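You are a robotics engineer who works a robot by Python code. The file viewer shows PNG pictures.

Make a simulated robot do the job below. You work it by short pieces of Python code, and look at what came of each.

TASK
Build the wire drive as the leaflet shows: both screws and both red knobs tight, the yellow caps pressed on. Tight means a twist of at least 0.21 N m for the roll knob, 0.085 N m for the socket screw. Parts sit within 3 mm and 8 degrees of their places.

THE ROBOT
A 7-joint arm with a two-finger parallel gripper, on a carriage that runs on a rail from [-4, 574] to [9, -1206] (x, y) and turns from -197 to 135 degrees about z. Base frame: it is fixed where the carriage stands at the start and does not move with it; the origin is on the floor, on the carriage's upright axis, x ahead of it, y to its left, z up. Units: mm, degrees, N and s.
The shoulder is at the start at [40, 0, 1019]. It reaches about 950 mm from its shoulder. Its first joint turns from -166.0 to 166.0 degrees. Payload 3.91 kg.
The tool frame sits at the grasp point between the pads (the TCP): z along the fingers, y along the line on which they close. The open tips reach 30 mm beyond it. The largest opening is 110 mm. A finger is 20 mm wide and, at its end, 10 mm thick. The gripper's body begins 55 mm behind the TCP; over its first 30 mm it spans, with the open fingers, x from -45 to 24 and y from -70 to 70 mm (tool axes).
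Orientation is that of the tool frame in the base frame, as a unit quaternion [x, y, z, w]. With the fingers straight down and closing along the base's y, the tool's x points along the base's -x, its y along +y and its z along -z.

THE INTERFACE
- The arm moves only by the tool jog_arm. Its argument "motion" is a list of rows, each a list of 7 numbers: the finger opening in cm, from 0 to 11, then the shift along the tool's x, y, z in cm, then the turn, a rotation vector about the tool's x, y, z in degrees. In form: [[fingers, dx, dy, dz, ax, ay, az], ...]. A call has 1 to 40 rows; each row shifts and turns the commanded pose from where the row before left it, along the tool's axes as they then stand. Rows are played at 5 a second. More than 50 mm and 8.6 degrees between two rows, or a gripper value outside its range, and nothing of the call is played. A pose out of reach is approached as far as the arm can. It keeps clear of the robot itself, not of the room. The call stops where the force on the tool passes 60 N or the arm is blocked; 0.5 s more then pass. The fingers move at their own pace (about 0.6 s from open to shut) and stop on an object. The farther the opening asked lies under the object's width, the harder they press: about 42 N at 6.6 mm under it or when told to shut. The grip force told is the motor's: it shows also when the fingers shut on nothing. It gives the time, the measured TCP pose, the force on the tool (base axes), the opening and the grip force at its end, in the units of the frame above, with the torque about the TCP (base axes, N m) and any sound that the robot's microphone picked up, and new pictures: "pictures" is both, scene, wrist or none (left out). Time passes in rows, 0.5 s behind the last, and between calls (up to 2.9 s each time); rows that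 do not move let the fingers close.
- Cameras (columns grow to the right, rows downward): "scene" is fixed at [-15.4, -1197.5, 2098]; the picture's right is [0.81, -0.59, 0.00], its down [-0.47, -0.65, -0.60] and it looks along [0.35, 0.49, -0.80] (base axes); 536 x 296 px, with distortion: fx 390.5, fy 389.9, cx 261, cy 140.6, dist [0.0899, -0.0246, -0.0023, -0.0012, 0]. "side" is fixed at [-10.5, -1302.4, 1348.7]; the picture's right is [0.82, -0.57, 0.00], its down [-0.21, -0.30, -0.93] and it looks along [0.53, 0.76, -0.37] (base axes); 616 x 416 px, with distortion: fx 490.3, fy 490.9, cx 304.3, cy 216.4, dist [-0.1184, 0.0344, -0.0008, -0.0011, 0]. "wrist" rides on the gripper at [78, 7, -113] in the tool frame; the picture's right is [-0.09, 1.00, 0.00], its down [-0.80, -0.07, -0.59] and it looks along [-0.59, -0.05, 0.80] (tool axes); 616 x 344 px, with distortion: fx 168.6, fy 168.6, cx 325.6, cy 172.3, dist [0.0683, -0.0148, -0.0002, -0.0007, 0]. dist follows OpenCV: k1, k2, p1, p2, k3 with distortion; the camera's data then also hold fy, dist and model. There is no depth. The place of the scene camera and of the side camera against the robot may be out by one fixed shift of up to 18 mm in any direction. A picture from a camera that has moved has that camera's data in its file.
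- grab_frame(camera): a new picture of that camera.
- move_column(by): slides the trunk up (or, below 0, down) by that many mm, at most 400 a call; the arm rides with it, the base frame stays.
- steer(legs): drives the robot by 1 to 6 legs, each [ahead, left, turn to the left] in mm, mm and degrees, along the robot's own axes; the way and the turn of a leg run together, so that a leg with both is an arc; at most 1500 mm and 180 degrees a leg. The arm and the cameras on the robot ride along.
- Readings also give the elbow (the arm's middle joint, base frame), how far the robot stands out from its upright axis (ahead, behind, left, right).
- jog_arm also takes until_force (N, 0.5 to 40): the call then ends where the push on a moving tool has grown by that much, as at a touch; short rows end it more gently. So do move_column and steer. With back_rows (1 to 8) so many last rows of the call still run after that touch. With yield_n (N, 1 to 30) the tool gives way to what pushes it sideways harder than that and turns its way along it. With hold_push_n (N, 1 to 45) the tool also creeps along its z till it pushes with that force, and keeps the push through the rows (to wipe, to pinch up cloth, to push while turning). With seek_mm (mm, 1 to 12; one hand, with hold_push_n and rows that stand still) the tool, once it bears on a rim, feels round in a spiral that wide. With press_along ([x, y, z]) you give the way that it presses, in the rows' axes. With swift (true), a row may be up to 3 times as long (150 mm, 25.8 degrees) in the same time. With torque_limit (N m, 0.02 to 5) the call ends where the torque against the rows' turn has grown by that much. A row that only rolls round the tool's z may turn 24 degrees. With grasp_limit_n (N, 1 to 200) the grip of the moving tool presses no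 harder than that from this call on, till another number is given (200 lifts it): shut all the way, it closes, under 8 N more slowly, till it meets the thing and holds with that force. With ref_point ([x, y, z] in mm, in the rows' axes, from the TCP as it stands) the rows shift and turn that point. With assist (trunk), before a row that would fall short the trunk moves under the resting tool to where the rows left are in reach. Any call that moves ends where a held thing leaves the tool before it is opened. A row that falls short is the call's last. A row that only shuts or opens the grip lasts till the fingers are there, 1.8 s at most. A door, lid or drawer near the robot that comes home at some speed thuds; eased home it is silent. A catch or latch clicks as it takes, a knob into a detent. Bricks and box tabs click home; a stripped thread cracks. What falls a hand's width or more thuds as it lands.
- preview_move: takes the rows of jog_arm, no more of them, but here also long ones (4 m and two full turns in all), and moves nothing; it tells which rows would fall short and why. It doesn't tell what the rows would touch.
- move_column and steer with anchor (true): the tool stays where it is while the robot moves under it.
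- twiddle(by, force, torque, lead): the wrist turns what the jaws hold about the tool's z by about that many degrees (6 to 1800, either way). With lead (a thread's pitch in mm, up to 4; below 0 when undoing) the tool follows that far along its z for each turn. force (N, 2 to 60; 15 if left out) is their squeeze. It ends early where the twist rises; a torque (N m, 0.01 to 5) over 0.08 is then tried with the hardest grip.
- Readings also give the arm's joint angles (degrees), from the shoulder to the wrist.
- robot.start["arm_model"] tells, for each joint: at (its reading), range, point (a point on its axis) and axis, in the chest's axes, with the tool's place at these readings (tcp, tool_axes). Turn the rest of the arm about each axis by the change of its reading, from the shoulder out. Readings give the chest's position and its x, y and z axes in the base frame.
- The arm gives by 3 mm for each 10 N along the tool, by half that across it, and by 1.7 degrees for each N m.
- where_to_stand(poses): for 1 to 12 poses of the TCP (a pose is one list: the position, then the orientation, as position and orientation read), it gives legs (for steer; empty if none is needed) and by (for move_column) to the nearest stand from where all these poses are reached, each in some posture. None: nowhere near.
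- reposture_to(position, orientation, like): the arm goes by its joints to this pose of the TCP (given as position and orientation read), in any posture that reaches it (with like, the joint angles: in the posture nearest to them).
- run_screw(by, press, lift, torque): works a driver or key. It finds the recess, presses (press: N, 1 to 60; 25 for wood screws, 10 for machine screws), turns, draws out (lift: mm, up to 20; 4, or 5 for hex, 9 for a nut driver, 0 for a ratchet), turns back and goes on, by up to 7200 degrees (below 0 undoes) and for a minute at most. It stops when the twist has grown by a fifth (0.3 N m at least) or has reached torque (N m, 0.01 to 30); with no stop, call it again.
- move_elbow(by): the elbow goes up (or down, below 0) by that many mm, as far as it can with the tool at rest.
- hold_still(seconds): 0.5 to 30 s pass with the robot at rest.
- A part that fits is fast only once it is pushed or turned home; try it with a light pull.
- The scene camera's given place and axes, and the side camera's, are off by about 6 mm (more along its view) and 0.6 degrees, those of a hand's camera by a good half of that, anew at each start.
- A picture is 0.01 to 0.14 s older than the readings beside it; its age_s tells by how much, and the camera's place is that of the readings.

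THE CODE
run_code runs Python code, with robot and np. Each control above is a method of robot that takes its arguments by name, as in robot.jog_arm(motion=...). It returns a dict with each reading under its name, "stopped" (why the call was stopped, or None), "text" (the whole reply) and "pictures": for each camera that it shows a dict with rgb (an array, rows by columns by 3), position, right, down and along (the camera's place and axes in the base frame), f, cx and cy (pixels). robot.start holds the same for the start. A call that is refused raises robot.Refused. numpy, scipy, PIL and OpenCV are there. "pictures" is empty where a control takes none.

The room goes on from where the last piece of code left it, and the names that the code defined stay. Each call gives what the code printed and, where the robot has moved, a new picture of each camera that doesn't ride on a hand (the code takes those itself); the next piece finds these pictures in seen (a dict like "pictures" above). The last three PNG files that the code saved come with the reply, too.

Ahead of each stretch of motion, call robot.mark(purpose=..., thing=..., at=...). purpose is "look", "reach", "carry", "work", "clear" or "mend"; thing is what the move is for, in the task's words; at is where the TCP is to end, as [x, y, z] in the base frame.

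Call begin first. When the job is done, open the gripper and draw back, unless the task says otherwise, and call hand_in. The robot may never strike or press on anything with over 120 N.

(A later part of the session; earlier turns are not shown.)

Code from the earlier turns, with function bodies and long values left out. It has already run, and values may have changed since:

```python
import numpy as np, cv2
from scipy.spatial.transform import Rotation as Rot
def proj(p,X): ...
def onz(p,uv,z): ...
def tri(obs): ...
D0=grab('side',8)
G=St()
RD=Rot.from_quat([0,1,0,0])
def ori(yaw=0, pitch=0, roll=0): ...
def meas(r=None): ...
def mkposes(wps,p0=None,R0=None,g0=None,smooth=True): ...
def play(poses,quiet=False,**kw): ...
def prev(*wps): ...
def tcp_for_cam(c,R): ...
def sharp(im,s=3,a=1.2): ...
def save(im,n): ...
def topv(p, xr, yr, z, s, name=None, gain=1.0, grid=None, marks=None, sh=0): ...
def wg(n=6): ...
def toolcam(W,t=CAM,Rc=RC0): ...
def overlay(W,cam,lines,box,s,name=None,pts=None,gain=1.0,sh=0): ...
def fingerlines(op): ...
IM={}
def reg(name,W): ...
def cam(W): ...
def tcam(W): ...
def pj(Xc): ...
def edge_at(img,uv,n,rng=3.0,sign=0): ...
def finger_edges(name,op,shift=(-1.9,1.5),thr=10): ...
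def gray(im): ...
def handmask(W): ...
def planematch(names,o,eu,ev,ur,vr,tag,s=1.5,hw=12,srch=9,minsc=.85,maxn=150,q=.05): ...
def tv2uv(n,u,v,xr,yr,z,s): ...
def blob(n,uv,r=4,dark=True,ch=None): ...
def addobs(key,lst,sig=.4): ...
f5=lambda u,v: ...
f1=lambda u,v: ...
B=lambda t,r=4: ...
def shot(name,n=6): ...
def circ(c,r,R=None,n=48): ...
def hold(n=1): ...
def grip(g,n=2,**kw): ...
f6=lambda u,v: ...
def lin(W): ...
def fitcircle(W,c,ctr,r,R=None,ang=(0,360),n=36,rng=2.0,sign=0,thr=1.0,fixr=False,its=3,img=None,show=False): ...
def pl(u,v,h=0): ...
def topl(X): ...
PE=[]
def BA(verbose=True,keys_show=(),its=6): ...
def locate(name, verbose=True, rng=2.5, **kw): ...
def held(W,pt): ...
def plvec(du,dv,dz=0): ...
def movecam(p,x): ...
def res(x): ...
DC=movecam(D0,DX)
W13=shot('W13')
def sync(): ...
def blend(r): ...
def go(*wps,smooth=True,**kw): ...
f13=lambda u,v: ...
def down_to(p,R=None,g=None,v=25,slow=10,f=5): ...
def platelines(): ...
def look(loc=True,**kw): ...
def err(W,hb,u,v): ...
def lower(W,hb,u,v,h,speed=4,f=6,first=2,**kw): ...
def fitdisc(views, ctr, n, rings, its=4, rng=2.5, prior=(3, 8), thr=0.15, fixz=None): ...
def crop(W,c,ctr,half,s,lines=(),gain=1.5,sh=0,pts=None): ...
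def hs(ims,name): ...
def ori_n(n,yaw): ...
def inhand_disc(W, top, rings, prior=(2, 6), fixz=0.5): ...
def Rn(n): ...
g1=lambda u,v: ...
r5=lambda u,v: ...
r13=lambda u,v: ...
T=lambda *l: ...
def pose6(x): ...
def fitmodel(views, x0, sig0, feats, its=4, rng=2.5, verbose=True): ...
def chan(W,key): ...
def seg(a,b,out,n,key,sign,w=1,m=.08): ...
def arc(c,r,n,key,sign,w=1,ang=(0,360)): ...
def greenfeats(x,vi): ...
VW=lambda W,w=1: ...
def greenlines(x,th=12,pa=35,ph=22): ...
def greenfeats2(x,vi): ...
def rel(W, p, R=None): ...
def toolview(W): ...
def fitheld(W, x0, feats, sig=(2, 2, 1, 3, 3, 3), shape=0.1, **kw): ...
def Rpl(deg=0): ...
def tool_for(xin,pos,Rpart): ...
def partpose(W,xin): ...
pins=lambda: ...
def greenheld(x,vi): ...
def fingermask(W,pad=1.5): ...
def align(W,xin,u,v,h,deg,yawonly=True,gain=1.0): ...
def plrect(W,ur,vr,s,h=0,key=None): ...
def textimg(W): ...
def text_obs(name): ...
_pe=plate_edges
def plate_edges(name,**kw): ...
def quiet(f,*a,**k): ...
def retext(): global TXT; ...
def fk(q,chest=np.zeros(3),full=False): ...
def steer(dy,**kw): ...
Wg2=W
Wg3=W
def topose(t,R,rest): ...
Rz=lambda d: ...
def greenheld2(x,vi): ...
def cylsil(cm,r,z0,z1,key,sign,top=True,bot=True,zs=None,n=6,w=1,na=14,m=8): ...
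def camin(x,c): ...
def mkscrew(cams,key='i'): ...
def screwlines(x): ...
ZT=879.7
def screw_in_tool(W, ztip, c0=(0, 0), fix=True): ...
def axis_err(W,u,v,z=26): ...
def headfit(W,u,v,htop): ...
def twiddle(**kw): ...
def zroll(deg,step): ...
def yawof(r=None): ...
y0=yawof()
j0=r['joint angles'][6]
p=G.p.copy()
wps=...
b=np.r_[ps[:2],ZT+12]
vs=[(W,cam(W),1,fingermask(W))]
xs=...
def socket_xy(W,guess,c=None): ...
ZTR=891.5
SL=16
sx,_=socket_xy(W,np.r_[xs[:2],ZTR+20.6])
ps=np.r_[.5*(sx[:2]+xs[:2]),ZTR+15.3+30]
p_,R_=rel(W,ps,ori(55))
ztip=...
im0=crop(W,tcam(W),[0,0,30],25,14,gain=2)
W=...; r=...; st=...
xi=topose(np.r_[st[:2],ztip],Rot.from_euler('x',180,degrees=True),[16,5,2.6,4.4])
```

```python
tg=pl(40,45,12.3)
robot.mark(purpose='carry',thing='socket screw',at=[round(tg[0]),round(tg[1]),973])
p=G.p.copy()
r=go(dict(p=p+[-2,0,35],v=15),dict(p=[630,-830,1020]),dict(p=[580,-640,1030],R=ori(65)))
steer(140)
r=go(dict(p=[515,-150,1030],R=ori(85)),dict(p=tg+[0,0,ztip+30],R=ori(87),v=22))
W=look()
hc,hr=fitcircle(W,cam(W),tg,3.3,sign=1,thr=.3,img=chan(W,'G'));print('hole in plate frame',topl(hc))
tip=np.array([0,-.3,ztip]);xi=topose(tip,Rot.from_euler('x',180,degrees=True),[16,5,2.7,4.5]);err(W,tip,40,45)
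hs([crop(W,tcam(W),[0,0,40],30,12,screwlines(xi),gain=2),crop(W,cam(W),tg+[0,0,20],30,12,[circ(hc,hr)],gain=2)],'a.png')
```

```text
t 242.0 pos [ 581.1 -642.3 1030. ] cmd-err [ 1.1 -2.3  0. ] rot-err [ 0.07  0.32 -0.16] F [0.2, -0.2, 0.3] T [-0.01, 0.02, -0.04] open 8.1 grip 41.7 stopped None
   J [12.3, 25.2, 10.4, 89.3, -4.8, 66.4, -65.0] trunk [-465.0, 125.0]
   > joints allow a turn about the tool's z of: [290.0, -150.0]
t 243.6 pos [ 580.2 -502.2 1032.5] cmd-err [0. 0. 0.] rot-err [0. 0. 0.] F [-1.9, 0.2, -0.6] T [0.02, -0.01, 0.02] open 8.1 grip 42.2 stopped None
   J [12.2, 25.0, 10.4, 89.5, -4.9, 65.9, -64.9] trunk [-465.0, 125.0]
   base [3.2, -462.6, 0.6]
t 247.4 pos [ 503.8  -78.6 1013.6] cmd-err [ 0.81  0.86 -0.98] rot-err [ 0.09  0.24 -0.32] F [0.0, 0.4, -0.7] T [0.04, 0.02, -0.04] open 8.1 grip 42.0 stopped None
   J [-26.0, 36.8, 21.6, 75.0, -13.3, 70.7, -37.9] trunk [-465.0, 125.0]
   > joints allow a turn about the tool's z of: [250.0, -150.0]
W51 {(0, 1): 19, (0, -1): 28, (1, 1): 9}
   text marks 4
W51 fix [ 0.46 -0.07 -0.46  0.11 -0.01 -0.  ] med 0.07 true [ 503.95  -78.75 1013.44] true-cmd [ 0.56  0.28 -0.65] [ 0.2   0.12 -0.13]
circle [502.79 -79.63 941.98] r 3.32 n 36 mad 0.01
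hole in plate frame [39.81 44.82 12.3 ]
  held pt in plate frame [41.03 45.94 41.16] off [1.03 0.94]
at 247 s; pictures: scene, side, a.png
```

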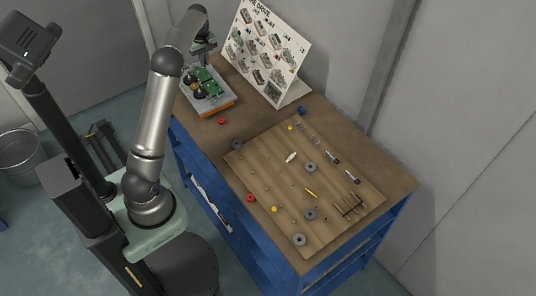

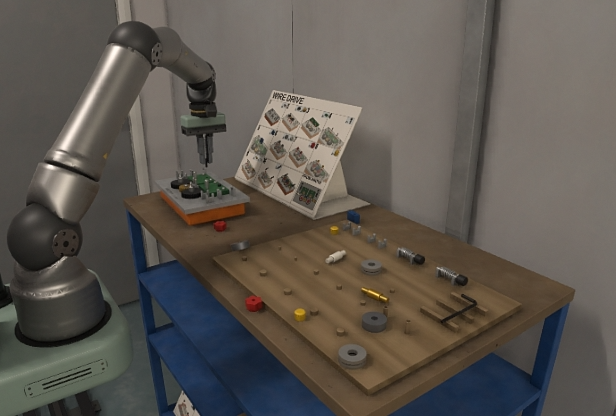

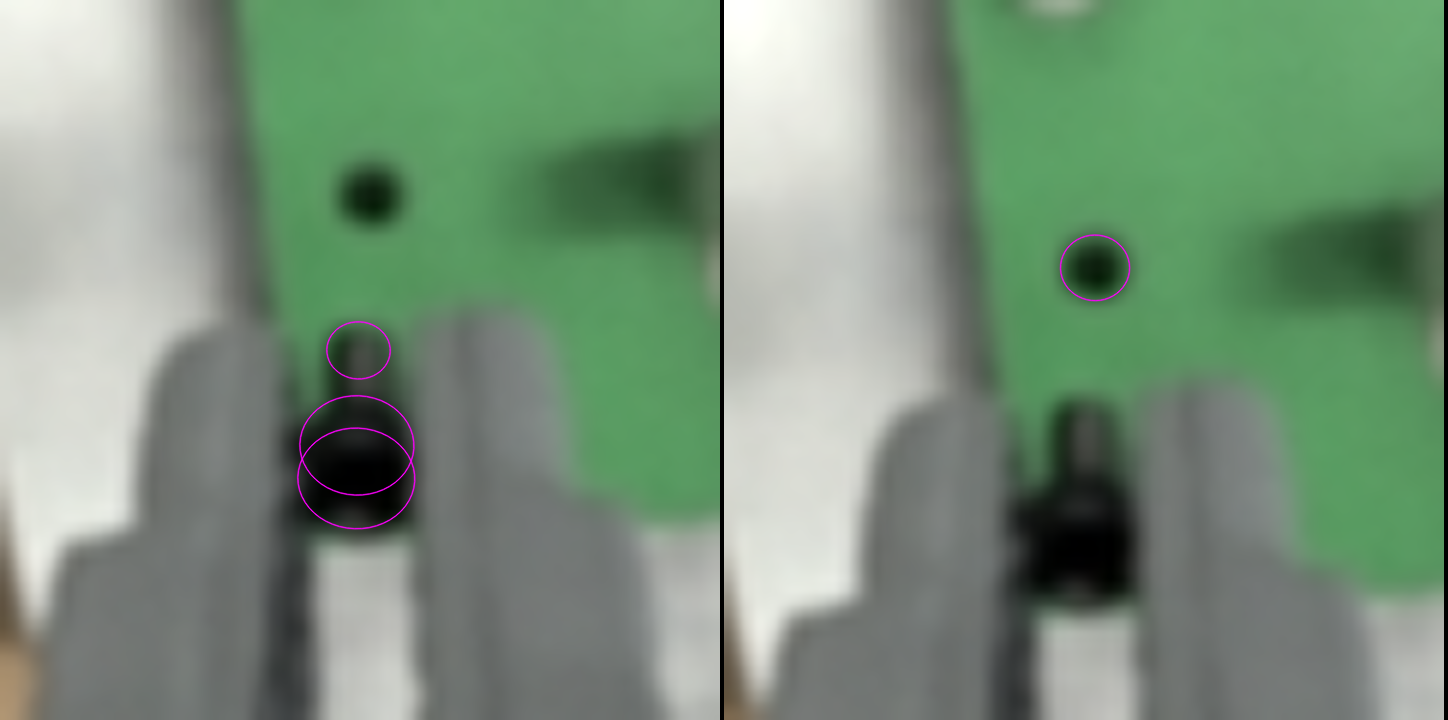

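```python
tip=np.array([-0.3,0,ztip]);hu,hv=39.85,44.85
d,h0=err(W,tip,hu,hv);p=G.p+plvec(*(.8*d))+[0,0,16.5-h0]
r=play(mkposes([dict(p=p+[0,0,10],v=10),dict(p=p,v=5)],smooth=False),until_force=3)
W=look();d,h0=err(W,tip,hu,hv)
if np.linalg.norm(d)>.8:
    r=play([(G.p+plvec(*(.65*d))+[0,0,min(0,14.5-h0)],G.R,G.g)],until_force=3);W=look();d,h0=err(W,tip,hu,hv)
im0=crop(W,tcam(W),[0,0,40],25,14,gain=2.5)
if np.linalg.norm(d)<1:
    p=G.p+plvec(*(.6*d))
    r=play(mkposes([dict(p=p+[0,0,-5],v=1.5),dict(p=p+[0,0,-h0+0.2],v=2.2)],smooth=False),until_force=4)
    W=look();d,h0=err(W,tip,hu,hv)
hs([im0,crop(W,tcam(W),[0,0,40],25,14,gain=2.5)],'a.png')
```

```text
held pt in plate frame [40.73 46.24 41.16] off [0.88 1.39]
t 248.8 pos [503.5 -81.2 987.8] cmd-err [ 0.88 -1.1  -1.63] rot-err [ 0.12  0.04 -0.32] F [-0.4, -0.5, -0.7] T [0.0, 0.02, 0.0] open 8.1 grip 42.2 stopped None
   J [-25.8, 37.6, 21.3, 77.7, -13.6, 67.3, -37.6] trunk [-465.0, 125.0]
   > joints allow a turn about the tool's z of: [250.0, -160.0]
W52 {(0, 1): 18, (0, -1): 26}
   text marks 4
W52 fix [-0.41  0.2   0.26  0.04  0.18  0.07] med 0.09 true [503.12 -81.48 988.73] true-cmd [ 0.5  -1.38 -0.7 ] [ 0.14  0.27 -0.17]
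  held pt in plate frame [39.95 43.42 16.45] off [ 0.1  -1.43]
t 249.3 pos [502.8 -80.3 986.6] cmd-err [ 0.19 -1.13 -0.88] rot-err [ 0.21  0.12 -0.16] F [0.3, -0.3, 0.3] T [-0.02, 0.05, 0.0] open 8.1 grip 42.4 stopped None
   J [-25.8, 37.7, 21.3, 77.9, -13.7, 67.0, -37.6] trunk [-465.0, 125.0]
   > joints allow a turn about the tool's z of: [250.0, -160.0]
W53 {(0, 1): 18, (0, -1): 25, ('h', -1): 1}
   text marks 4
W53 fix [ 0.19 -0.3   0.04 -0.1   0.13  0.23] med 0.1 true [502.96 -80.84 986.42] true-cmd [ 0.35 -1.67 -1.06] [0.02 0.25 0.02]
  held pt in plate frame [39.77 43.96 14.14] off [-0.08 -0.89]
t 250.8 pos [503.  -79.5 985.3] cmd-err [ 0.31 -0.86 11.76] rot-err [ 0.21  0.12 -0.16] F [0.3, -0.3, 0.6] T [-0.01, -0.03, -0.02] open 8.1 grip 42.0 stopped stopped in row 5: the force on the tool changed by as much as was asked; the commanded pose now lies on the row's line, as far along as the tool got
   J [-25.9, 37.9, 21.2, 77.9, -13.7, 66.7, -37.5] trunk [-465.0, 125.0]
   > joints allow a turn about the tool's z of: [250.0, -160.0]
   > stopped in row 5: the force on the tool changed by as much as was asked; the commanded pose now lies on the row's line, as far along as the tool got
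W54 {(0, 1): 18, (0, -1): 25, ('h', -1): 1}
   text marks 4
W54 fix [ 0.04  0.07 -1.65 -0.09  0.09  0.08] med 0.1 true [503.16 -80.2  983.96] true-cmd [ 0.16 -0.7  -1.34] [-0.15  0.11  0.16]
  held pt in plate frame [39.95 44.63 11.68] off [ 0.1  -0.22]
at 251 s; pictures: scene, side, a.png
```

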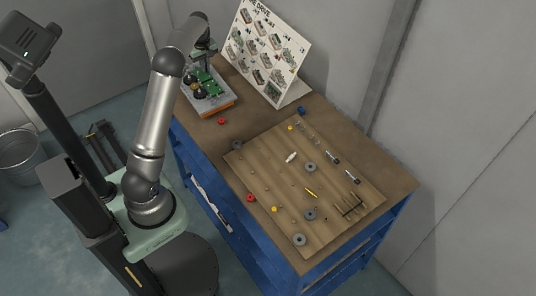

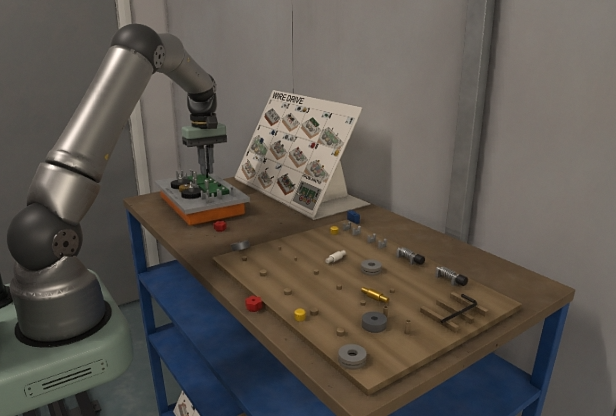

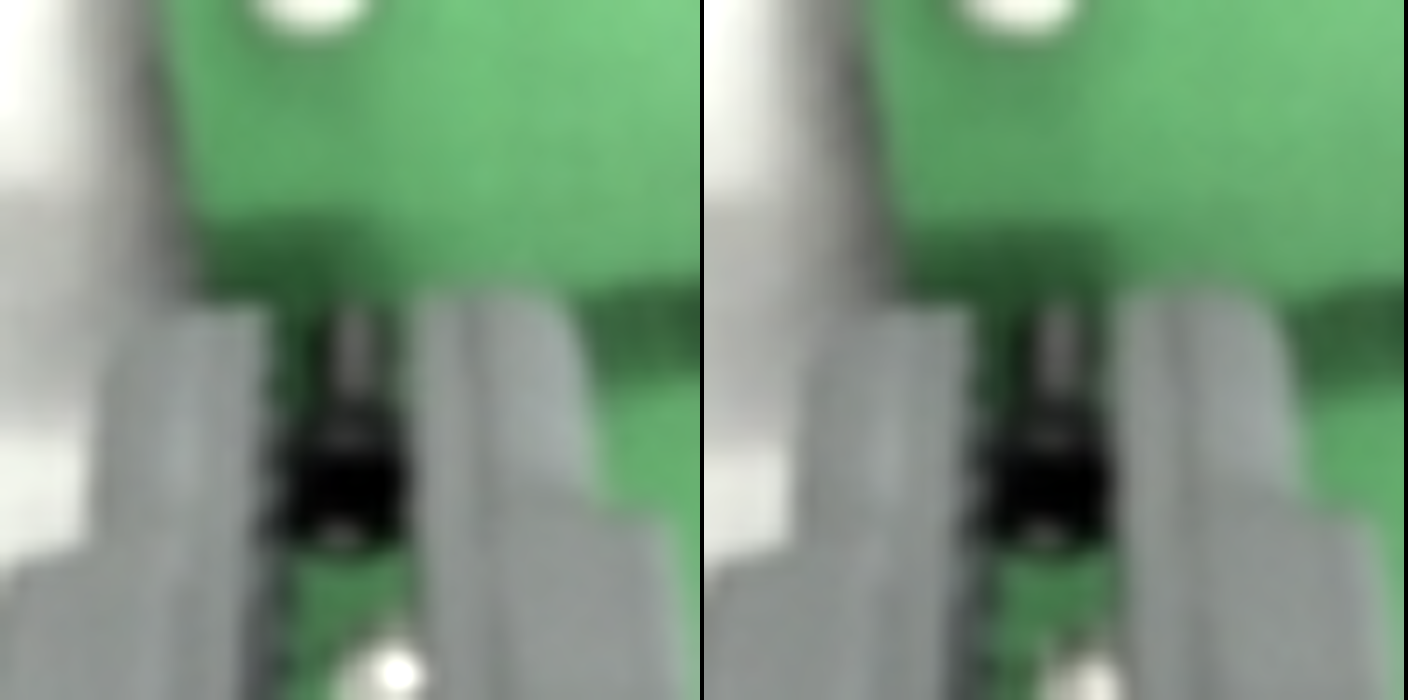

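```python
bad={'W%d'%i for i in range(39,55)}
PE=[e for e in PE if not(e[0] in bad and e[2][0]==40)]
def plate_edges(name,**kw):
    kw['holes']=();_pe(name,**kw);k=text_obs(name)
    if k: print('   text marks',k)
locate(W['name']);d,h0=err(W,tip,hu,hv)
r=play([(G.p+plvec(0,.7),G.R,G.g)],until_force=5)
r=play(hold(3),hold_push_n=6,seek_mm=2.5)
W=look();d,h0=err(W,tip,hu,hv)
hs([crop(W,tcam(W),[0,0,40],25,14,gain=2.5)],'a.png')
```

```text
W54 {(0, 1): 18, (0, -1): 25}
   text marks 4
W54 fix [ 0.05 -0.31 -1.49 -0.01  0.04 -0.04] med 0.09 true [503.16 -80.59 984.12] true-cmd [ 0.16 -1.09 -1.18] [-0.07  0.06  0.04]
  held pt in plate frame [40.01 44.31 11.84] off [ 0.16 -0.54]
t 251.3 pos [502.1 -80.3 985. ] cmd-err [-0.94 -1.5  -0.3 ] rot-err [0. 0. 0.] F [0.2, -0.8, -0.1] T [0.01, 0.02, 0.01] open 8.1 grip 41.9 stopped None
   J [-26.0, 37.9, 21.2, 78.0, -13.7, 66.7, -37.4] trunk [-465.0, 125.0]
   > joints allow a turn about the tool's z of: [250.0, -160.0]
t 257.7 pos [503.2 -78.1 973.2] cmd-err [  0.16   0.7  -12.1 ] rot-err [-0.81 -0.14  0.89] F [-3.6, -3.5, 10.0] T [0.28, -0.2, 0.0] open 8.6 grip 44.3 stopped stopped in row 3: it sank and bears again, or is held from two sides; the commanded pose is now the measured one
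   J [-26.4, 39.0, 20.9, 78.1, -14.6, 65.9, -37.7] trunk [-464.0, 126.0]
   > mean force: [0.13, 0.19, 4.84]
   > joints allow a turn about the tool's z of: [250.0, -160.0]
   > the tool went since the first touch: [0.7, 1.2, 0.0]
   > stopped in row 3: it sank and bears again, or is held from two sides; the commanded pose is now the measured one
W55 {(0, 1): 17, (0, -1): 23, (1, -1): 1}
   text marks 4
W55 fix [ 0.28  0.81 -1.64 -0.09  0.29 -0.01] med 0.11 true [504.02 -78.47 971.8 ] true-cmd [ 0.82 -0.37 -1.4 ] [ 0.04  0.24 -0.01]
  held pt in plate frame [40.73 45.95 -0.48] off [0.88 1.1 ]
at 258 s; pictures: scene, side, a.png
```

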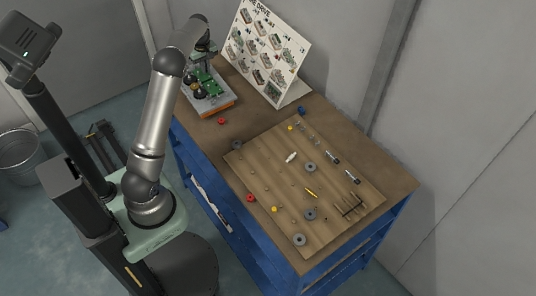

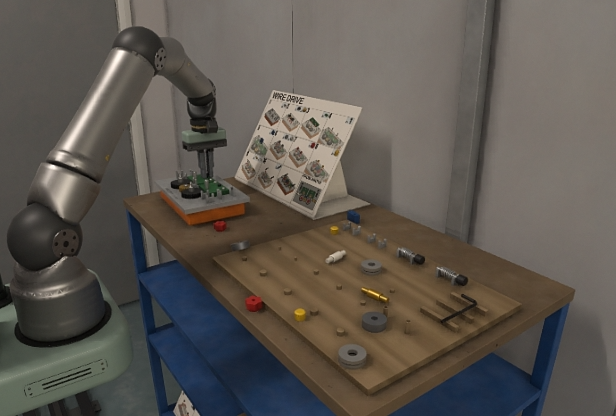

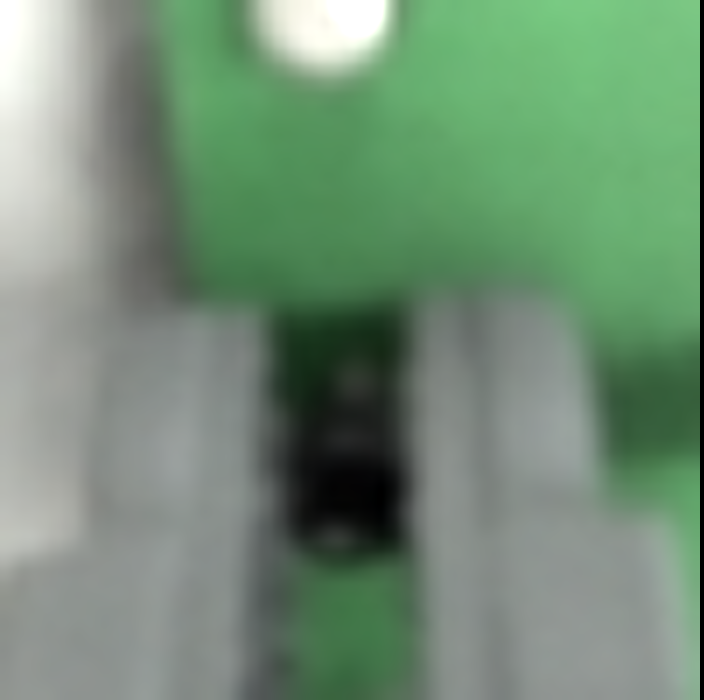

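```python
robot.mark(purpose='work',thing='socket screw',at=[503,-79,973])
d,_=axis_err(W,40,45);th=topl(held(W,[0,0,30]))[2]
Rv=ori(yawof())*W['Rr'].inv()*G.R
r=play([(G.p.copy(),G.R,1.8),(G.p+plvec(*(.8*d))+[0,0,16.3-th],Rv,1.8)])
W=look();d,_=axis_err(W,40,45);th=topl(held(W,[0,0,30]))[2];print('axis err',d,'tips h',th,(W['Rr']*RD.inv()).as_euler('zyx',degrees=True))
def head_h(W,u,v,h0):
    c=cam(W);uv=blob(W['name'],proj(c,pl(u,v,h0))[0],3.2);hs_=np.arange(10,30,.1);e=np.linalg.norm(proj(c,[pl(u,v,h) for h in hs_])-uv,axis=1);i=e.argmin();print('  socket h %.1f (miss %.1f px)'%(hs_[i],e[i]));return hs_[i]
head_h(W,40,45,21);head_h(IM['W42'],40,-45,21);head_h(IM['W47'],40,-45,17)
hs([crop(W,cam(W),pl(40,45,20),25,15,[circ(pl(40,45,21.5),4.6),circ(pl(40,45,16.5),4.6)],gain=3),crop(W,cam(W),pl(40,45,20),25,15,gain=3)],'a.png')
```

```text
t 258.9 pos [503.3 -80.3 976.6] cmd-err [ 0.8  -1.6  -0.77] rot-err [ 0.04 -0.08 -0.17] F [0.0, 0.1, 0.8] T [-0.01, 0.02, -0.01] open 18.3 grip 0.1 stopped None
   J [-26.1, 38.3, 21.1, 78.7, -14.3, 65.5, -37.9] trunk [-464.0, 126.0]
   > joints allow a turn about the tool's z of: [250.0, -160.0]
W56 {(0, 1): 16, (0, -1): 23, (1, -1): 1}
   text marks 4
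W56 fix [ 0.22 -0.09 -0.87  0.04  0.06  0.02] med 0.1 true [503.38 -79.7  975.97] true-cmd [ 0.88 -0.99 -1.4 ] [ 0.13  0.06 -0.03]
axis err [-0.48  0.17] tips h 16.294429983309442 [87.54 -0.19  0.09]
  socket h 20.7 (miss 0.2 px)
  socket h 20.6 (miss 0.7 px)
  socket h 16.4 (miss 0.8 px)
at 259 s; pictures: scene, side, a.png
```

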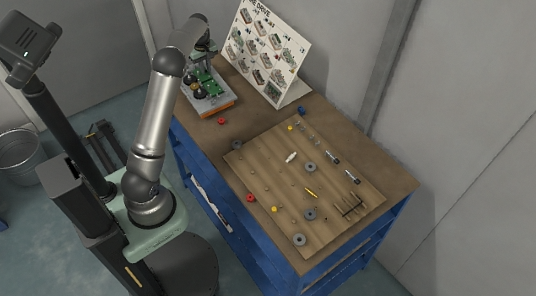

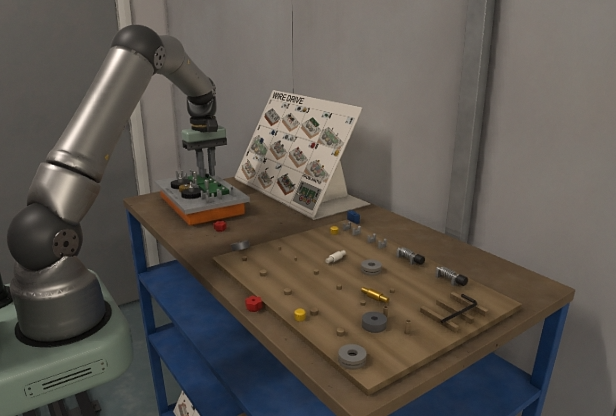

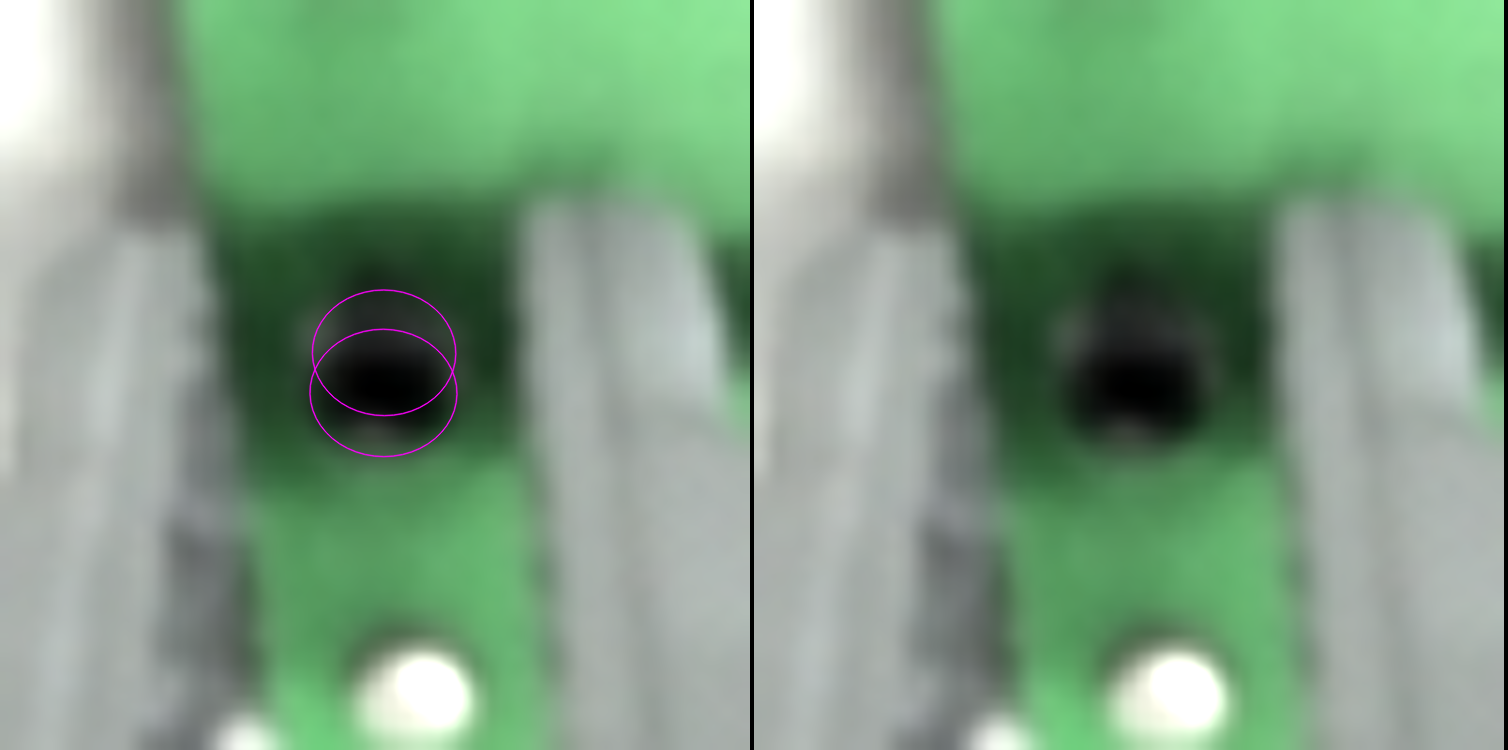

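```python
r=twiddle(by=1800,force=25,torque=0.13,lead=0.5)
W=look();d,_=axis_err(W,40,45);th=topl(held(W,[0,0,30]))[2];print('axis err',d,'tips h',th,(W['Rr']*RD.inv()).as_euler('zyx',degrees=True))
head_h(W,40,45,17)
hs([crop(W,cam(W),pl(40,45,20),25,15,[circ(pl(40,45,17.3),4.6),circ(pl(40,45,12.3),4.6)],gain=2.5),crop(W,cam(W),pl(40,45,20),25,15,gain=2.5)],'a.png')
```

```text
t 323.4 pos [501.5 -79.7 972. ] cmd-err [0. 0. 0.] rot-err [0. 0. 0.] F [-0.2, 0.1, 0.3] T [-0.03, 0.01, 0.04] open 15.2 grip 0.0 stopped None
   J [-56.4, 39.7, -27.5, 78.7, 19.2, 66.3, 170.7] trunk [-465.0, 125.0]
   > mean force: [-0.2, -0.3, 0.04]
   > fingers rolled: 1310.0
   > strokes: 8
W57 {(0, -1): 5, (1, 1): 27}
W57 fix [-0.02  0.33  0.14  0.01 -0.01  0.07] med 0.06 true [502.43 -78.96 972.18] true-cmd [0.93 0.74 0.18] [-0.01 -0.01  0.09]
axis err [ 0.72 -0.52] tips h 12.503451838848605 [-143.43    0.28    0.13]
  socket h 19.5 (miss 1.6 px)
at 323 s; pictures: scene, side, a.png
```

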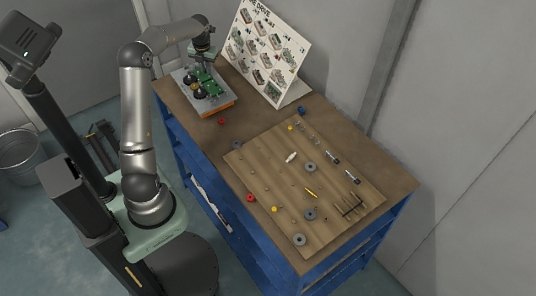

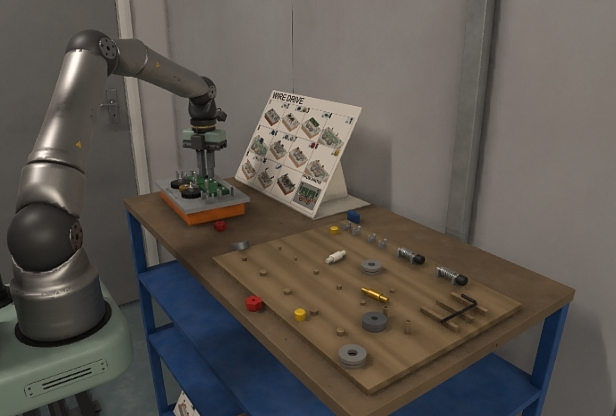

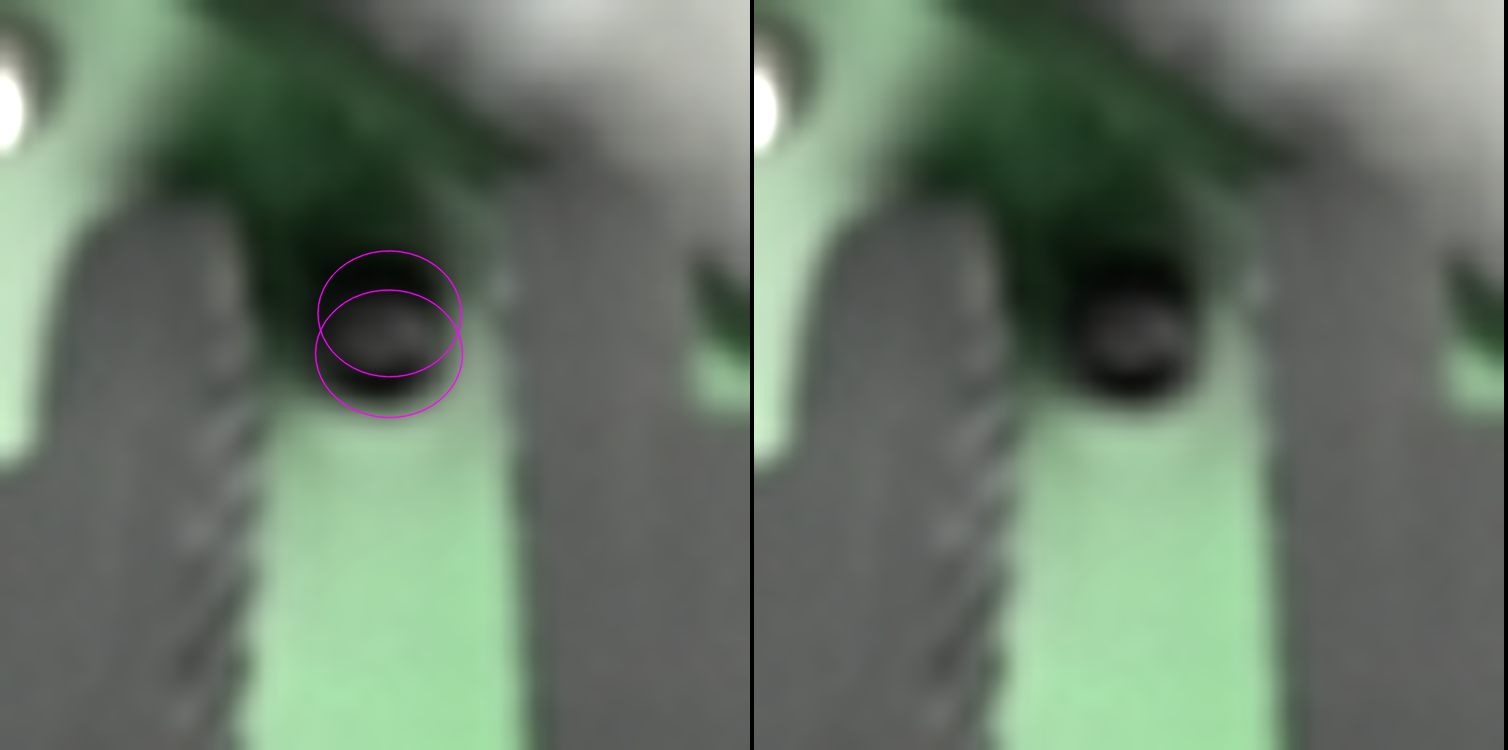

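```python
r=play([(G.p+plvec(*(.6*d))+[0,0,1.1],G.R,G.g)])
W=look();d,_=axis_err(W,40,45);th=topl(held(W,[0,0,30]))[2];print('axis err',d,'tips h',th)
if np.linalg.norm(d)<1.3 and 12.8<th<14.8:
    r=twiddle(by=720,force=30,torque=0.13,lead=0.05)
    W=look();d,_=axis_err(W,40,45);th=topl(held(W,[0,0,30]))[2];print('axis err',d,'tips h',th,(W['Rr']*RD.inv()).as_euler('zyx',degrees=True))
    head_h(W,40,45,17)
hs([crop(W,cam(W),pl(40,45,20),25,15,[circ(pl(40,45,17.3),4.6),circ(pl(40,45,12.3),4.6)],gain=2.5),crop(W,cam(W),pl(40,45,20),25,15,gain=2.5)],'a.png')
```

```text
t 324.1 pos [503.2 -80.  973.8] cmd-err [1.29 0.04 0.7 ] rot-err [0. 0. 0.] F [-0.4, -0.4, -0.6] T [0.0, 0.02, -0.01] open 15.2 grip 0.0 stopped None
   J [-56.3, 39.7, -27.6, 78.6, 19.2, 66.5, 170.7] trunk [-465.0, 125.0]
   > joints allow a turn about the tool's z of: [20.0, -360.0]
W58 {(0, -1): 5, (1, 1): 27}
W58 fix [-0.    0.01  0.01  0.   -0.01  0.04] med 0.04 true [503.81 -79.8  974.09] true-cmd [1.9  0.24 0.99] [0.02 0.01 0.1 ]
axis err [-0.7   0.22] tips h 14.412943223940488
t 375.8 pos [502.6 -79.5 974. ] cmd-err [0. 0. 0.] rot-err [0. 0. 0.] F [-0.2, 0.1, 0.0] T [0.01, 0.01, -0.01] open 16.0 grip 0.0 stopped the twist at the wrist rose to the torque asked for
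   J [-24.3, 38.9, 23.7, 78.6, -15.9, 65.8, -74.2] trunk [-465.0, 125.0]
   > mean force: [0.16, 0.06, -0.05]
   > fingers rolled: 424.0
   > strokes: 7
   > stopped: the twist at the wrist rose to the torque asked for
W59 {(0, -1): 25, (1, 1): 2, (1, -1): 4}
   text marks 3
W59 fix [ 0.3  -0.17  0.09  0.01  0.02  0.04] med 0.09 true [503.5  -80.03 974.65] true-cmd [ 0.9  -0.53  0.65] [0.04 0.05 0.13]
axis err [-0.52  0.52] tips h 14.9765374325234 [124.85   0.05   0.04]
  socket h 17.4 (miss 1.4 px)
at 376 s; pictures: scene, side, a.png
```

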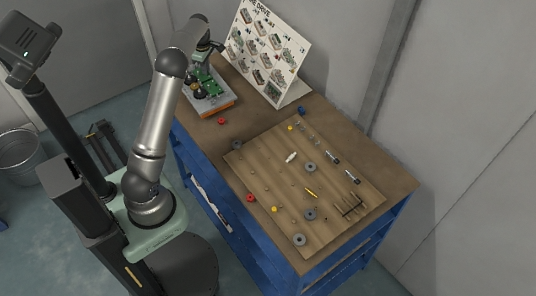

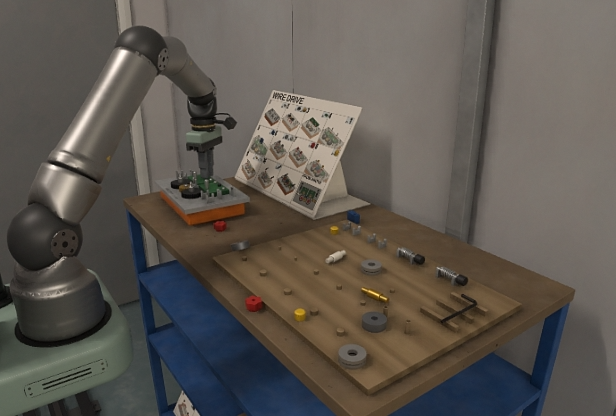

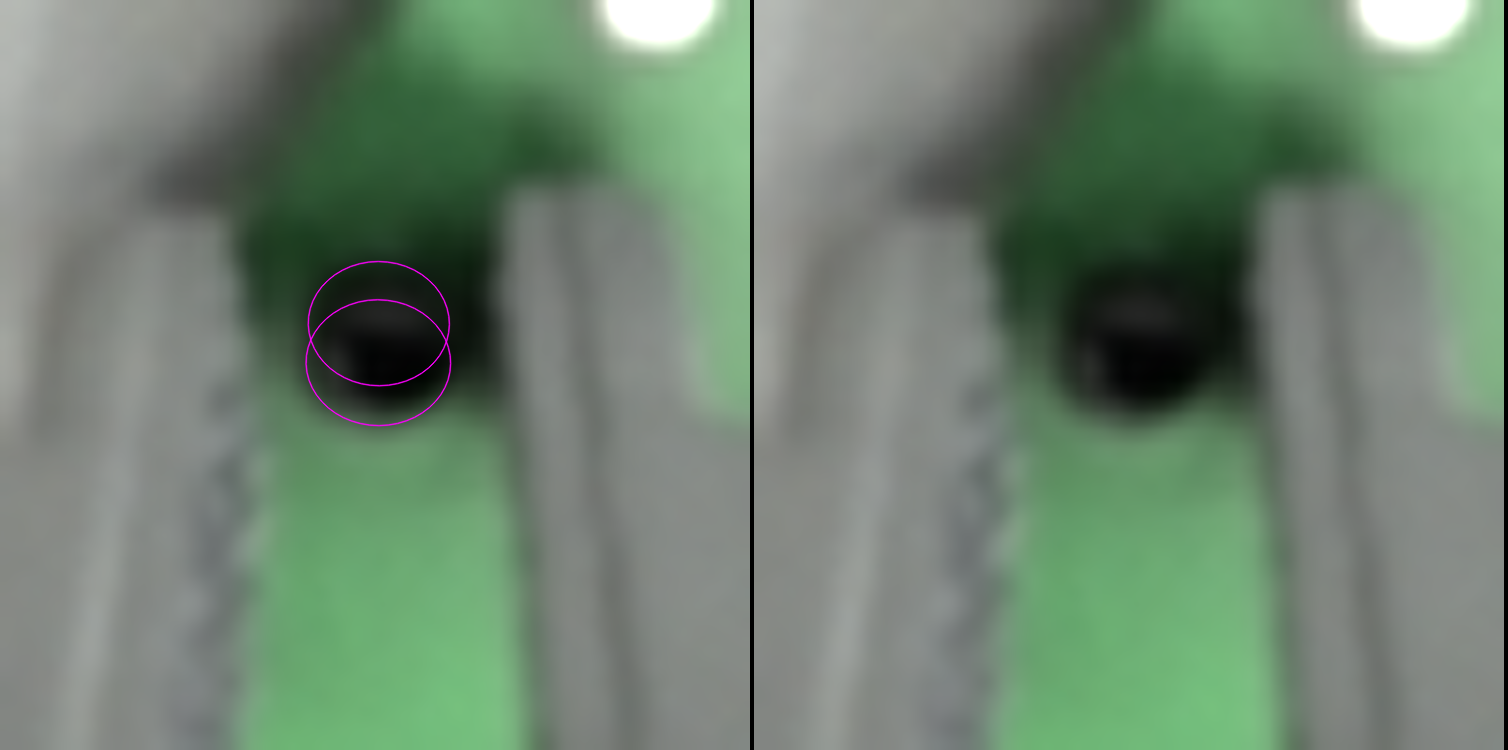

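```python
b=np.array([724,-443,892.])
hs([crop(Wg2,cam(Wg2),b,45,7,gain=2.2),crop(Wg3,cam(Wg3),b,55,6,gain=2.2)],'a.png')
for Wx in(Wg2,Wg3,W13): print(np.round(proj(cam(Wx),b)[0]))
hs([overlay(W13,cam(W13),[],(525,0,616,70),7,gain=2.2),crop(D0,DC,[727,-443,893],14,18,gain=2)],'b.png')
ped=lambda h0,h1:[circ(pl(-8.5,v,h),2.5) for v in(-9,9) for h in(h0,h1)]
hs([crop(IM[n],cam(IM[n]),pl(-8.5,0,15),32,7,ped(14,28),gain=1.4) for n in('W24','W29','W35')],'c.png')
```

```text
[540.  86.]
[577. 101.]
[574.  24.]
at 376 s; pictures: a.png, b.png, c.png
```

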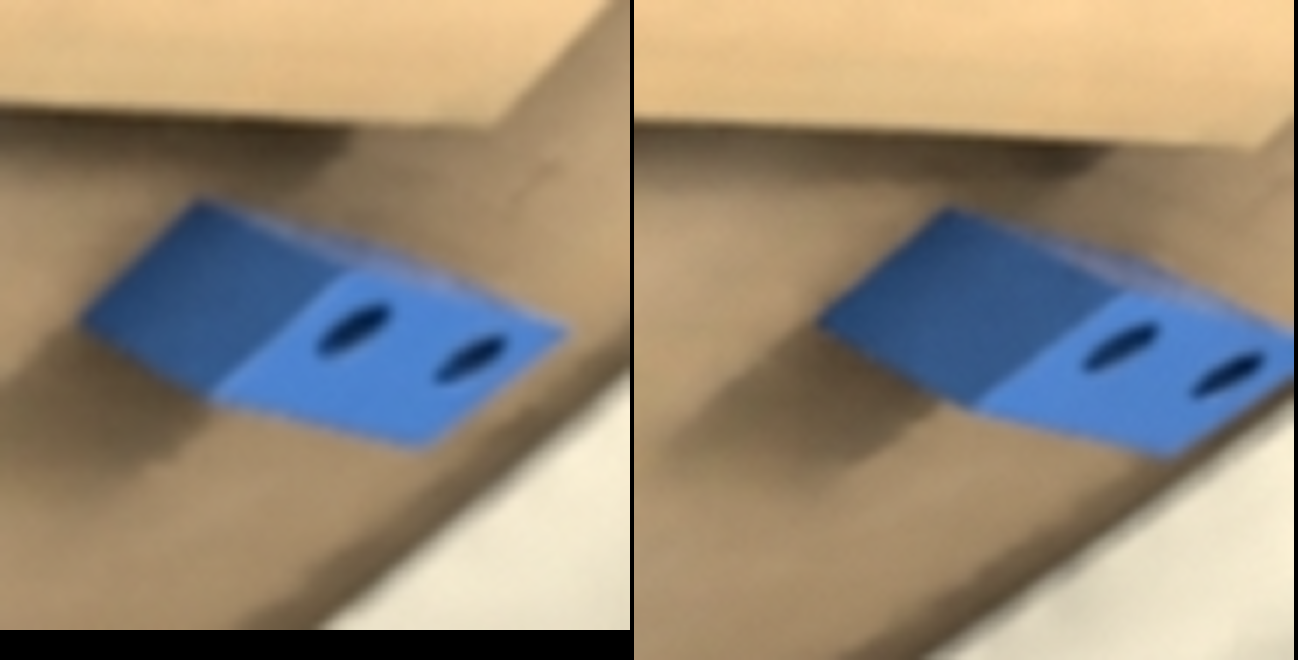

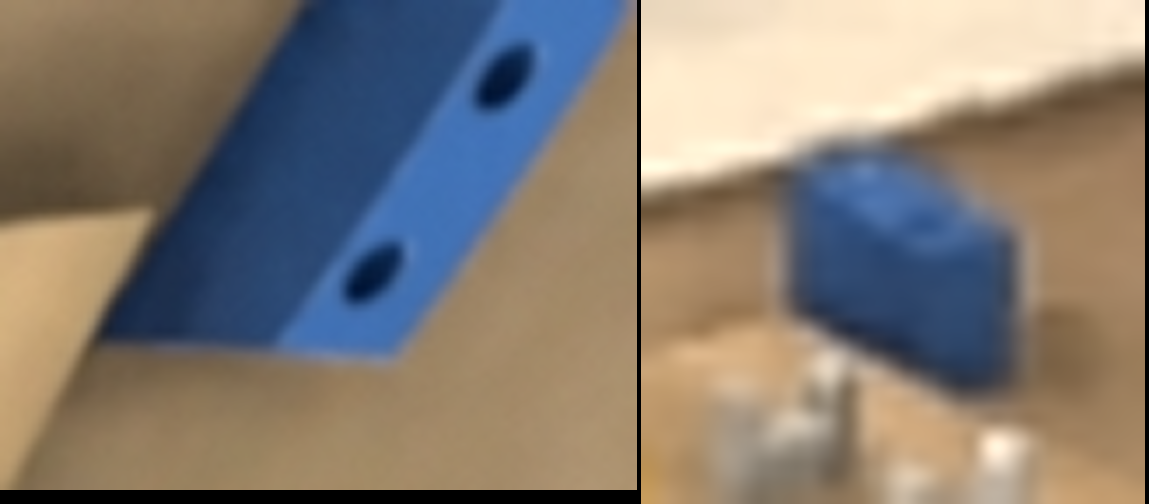

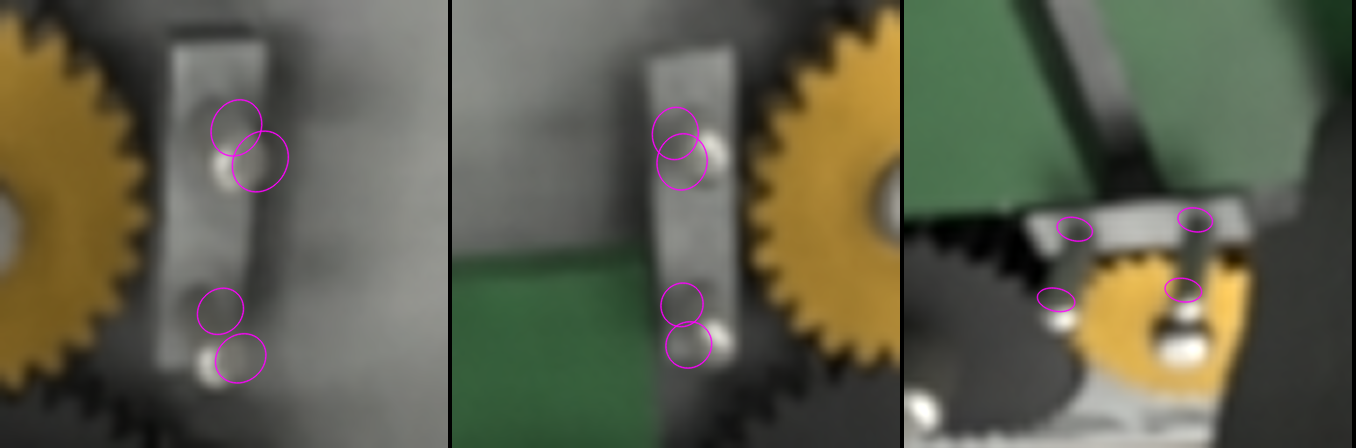

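```python
def cropuv(W,c,ctr,half,s,u,v):
    a,b_=np.round(proj(c,ctr)[0]).astype(int);h,w=W['rgb'].shape[:2];a=int(np.clip(a,half,w-half));b_=int(np.clip(b_,half,h-half))
    return np.array([a-half+(u+.5)/s-.5,b_-half+(v+.5)/s-.5])
cu=lambda n,k,u,v:(cam(IM[n]),cropuv(IM[n],cam(IM[n]),pl(-8.5,0,15),32,7,u-452*k,v))
for nm,ob in {'pinL':[cu('W24',0,238,164),cu('W29',1,712,344),cu('W35',2,1061,320)],'pinR':[cu('W24',0,218,364),cu('W29',1,706,156),cu('W35',2,1188,310)],
 'cLf':[cu('W24',0,266,43),cu('W35',2,1028,211)],'cLn':[cu('W24',0,172,44),cu('W29',1,738,364),cu('W35',2,1046,255)],'cRn':[cu('W24',0,157,371),cu('W29',1,734,47)],'cRf':[cu('W29',1,647,58),cu('W35',2,1246,197)]}.items():
    X,e=tri(ob);print(nm,topl(X),e)
c2=lambda u,v:(cam(Wg2),cropuv(Wg2,cam(Wg2),b,45,7,u,v));c13=lambda u,v:(cam(W13),(525+(u+.5)/7-.5,(v+.5)/7-.5))
H={}
for nm,ob in {'h1':[c2(353,331),c13(373,273)],'h2':[c2(470,360),c13(504,77)],'t1':[c2(346,270),c13(278,346)],'t2':[c2(212,401),c13(403,358)]}.items():
    X,e=tri(ob);H[nm]=X;print(nm,X,e)
zt=H['h1'][2]
print([onz(*c2(u,v),zt) for u,v in((571,329),(425,449))],[onz(*c2(u,v),ZT) for u,v in((200,198),(80,320))])
```

```text
pinL [-10.92   8.88  29.53] [0.4, 0.3, 0.2]
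pinR [-10.94  -9.28  29.4 ] [0.3, 0.3, 0.2]
cLf [-6.05 15.68 11.91] [0.2, 0.2]
cLn [-15.17  16.39  12.57] [0.2, 0.7, 0.5]
cRn [-14.99 -16.13  12.47] [0.2, 0.2]
cRf [ -6.02 -16.54  12.64] [0.5, 0.5]
h1 [ 720.89 -452.41  904.02] [0.2, 0.2]
h2 [ 723.31 -434.65  904.04] [0.1, 0.1]
t1 [ 714.99 -459.19  903.39] [0.5, 0.5]
t2 [ 729.66 -461.47  904.66] [0.4, 0.4]
[array([ 719.02, -426.7 ,  904.02]), array([ 734.11, -428.01,  904.02])] [array([ 714.69, -458.16,  879.7 ]), array([ 729.64, -460.1 ,  879.7 ])]
at 376 s; pictures: none, as the robot has not moved
```

```python
robot.mark(purpose='clear',thing='socket screw',at=[503,-80,1015])
p=G.p.copy()
# block frame: origin between the holes on the top face, +x toward the wide side
xb=np.r_[722.1,-443.5,904,0,0,-7.8, -5,10,16.5,9,2.8,24]
tb,Rb=pose6(xb);pb=tb+Rb.apply([2.5,0,20]);Rt=Rb*ori(90)
r=go(dict(p=p+[0,0,35],v=18,g=1.9))if False else None
robot.mark(purpose='reach',thing='blue guide',at=[round(v) for v in pb])
wps=[dict(p=p+[0,0,38],v=18),dict(p=[515,-140,1028],R=ori(115),g=2.2),dict(p=[600,-420,1010],R=ori(85),g=2.8),dict(p=pb+[-20,-8,55],R=Rt,v=35),dict(p=pb+[0,0,26],v=18)]
r=go(*wps)
W=look(False);Wb1=W
def bluefeats(x,vi):
    a0,a1_,hb_,hs_,rh,H_=x[6:12];k='blue'
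    return [seg([a0,-hb_,0],[a0,hb_,0],[-1,0,0],12,k,-1),seg([a1_,-hb_,0],[a1_,hb_,0],[1,0,0],12,k,-1),seg([a0,hb_,0],[a1_,hb_,0],[0,1,0],8,k,-1),seg([a0,-hb_,0],[a1_,-hb_,0],[0,-1,0],8,k,-1),arc([0,hs_,0],rh,14,k,1),arc([0,-hs_,0],rh,14,k,1)]
def bluelines(x):
    t,R=pose6(x);a0,a1_,hb_,hs_,rh,H_=x[6:12];box=np.array([[a0,-hb_,0],[a0,hb_,0],[a1_,hb_,0],[a1_,-hb_,0],[a0,-hb_,0]])
    return [t+R.apply(l) for l in(box,box-[0,0,H_],circ([0,hs_,0],rh),circ([0,-hs_,0],rh))]
xb=fitmodel([(W,cam(W),1,fingermask(W)),VW(Wg2,.2),VW(W13,.2)],xb,np.r_[3,3,.5,.3,.3,3,.5,.5,.5,.2,.3,.01],bluefeats)
hs([crop(W,cam(W),xb[:3],40,9,bluelines(xb),gain=2),overlay(W,cam(W),[],(100,0,560,210),1.7)],'a.png')
```

```text
t 380.3 pos [ 726.2 -442.3  947.5] cmd-err [ 1.62  1.54 -2.5 ] rot-err [0.01 0.16 0.26] F [0.2, -0.1, -0.1] T [0.02, 0.01, -0.02] open 27.9 grip 0.0 stopped None
   J [3.3, 53.5, 10.2, 53.1, -8.5, 74.2, -76.5] trunk [-465.0, 125.0]
   > joints allow a turn about the tool's z of: [270.0, -110.0]
fit [ 721.88 -444.72  904.48    0.04   -0.01   -8.67   -5.82    9.69   16.98    8.96    2.84   24.  ] 
  sd [0.11 0.14 0.21 0.3  0.3  0.45 0.15 0.18 0.12 0.1  0.07 0.01] N 178 med 0.06
at 380 s; pictures: scene, side, a.png
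```

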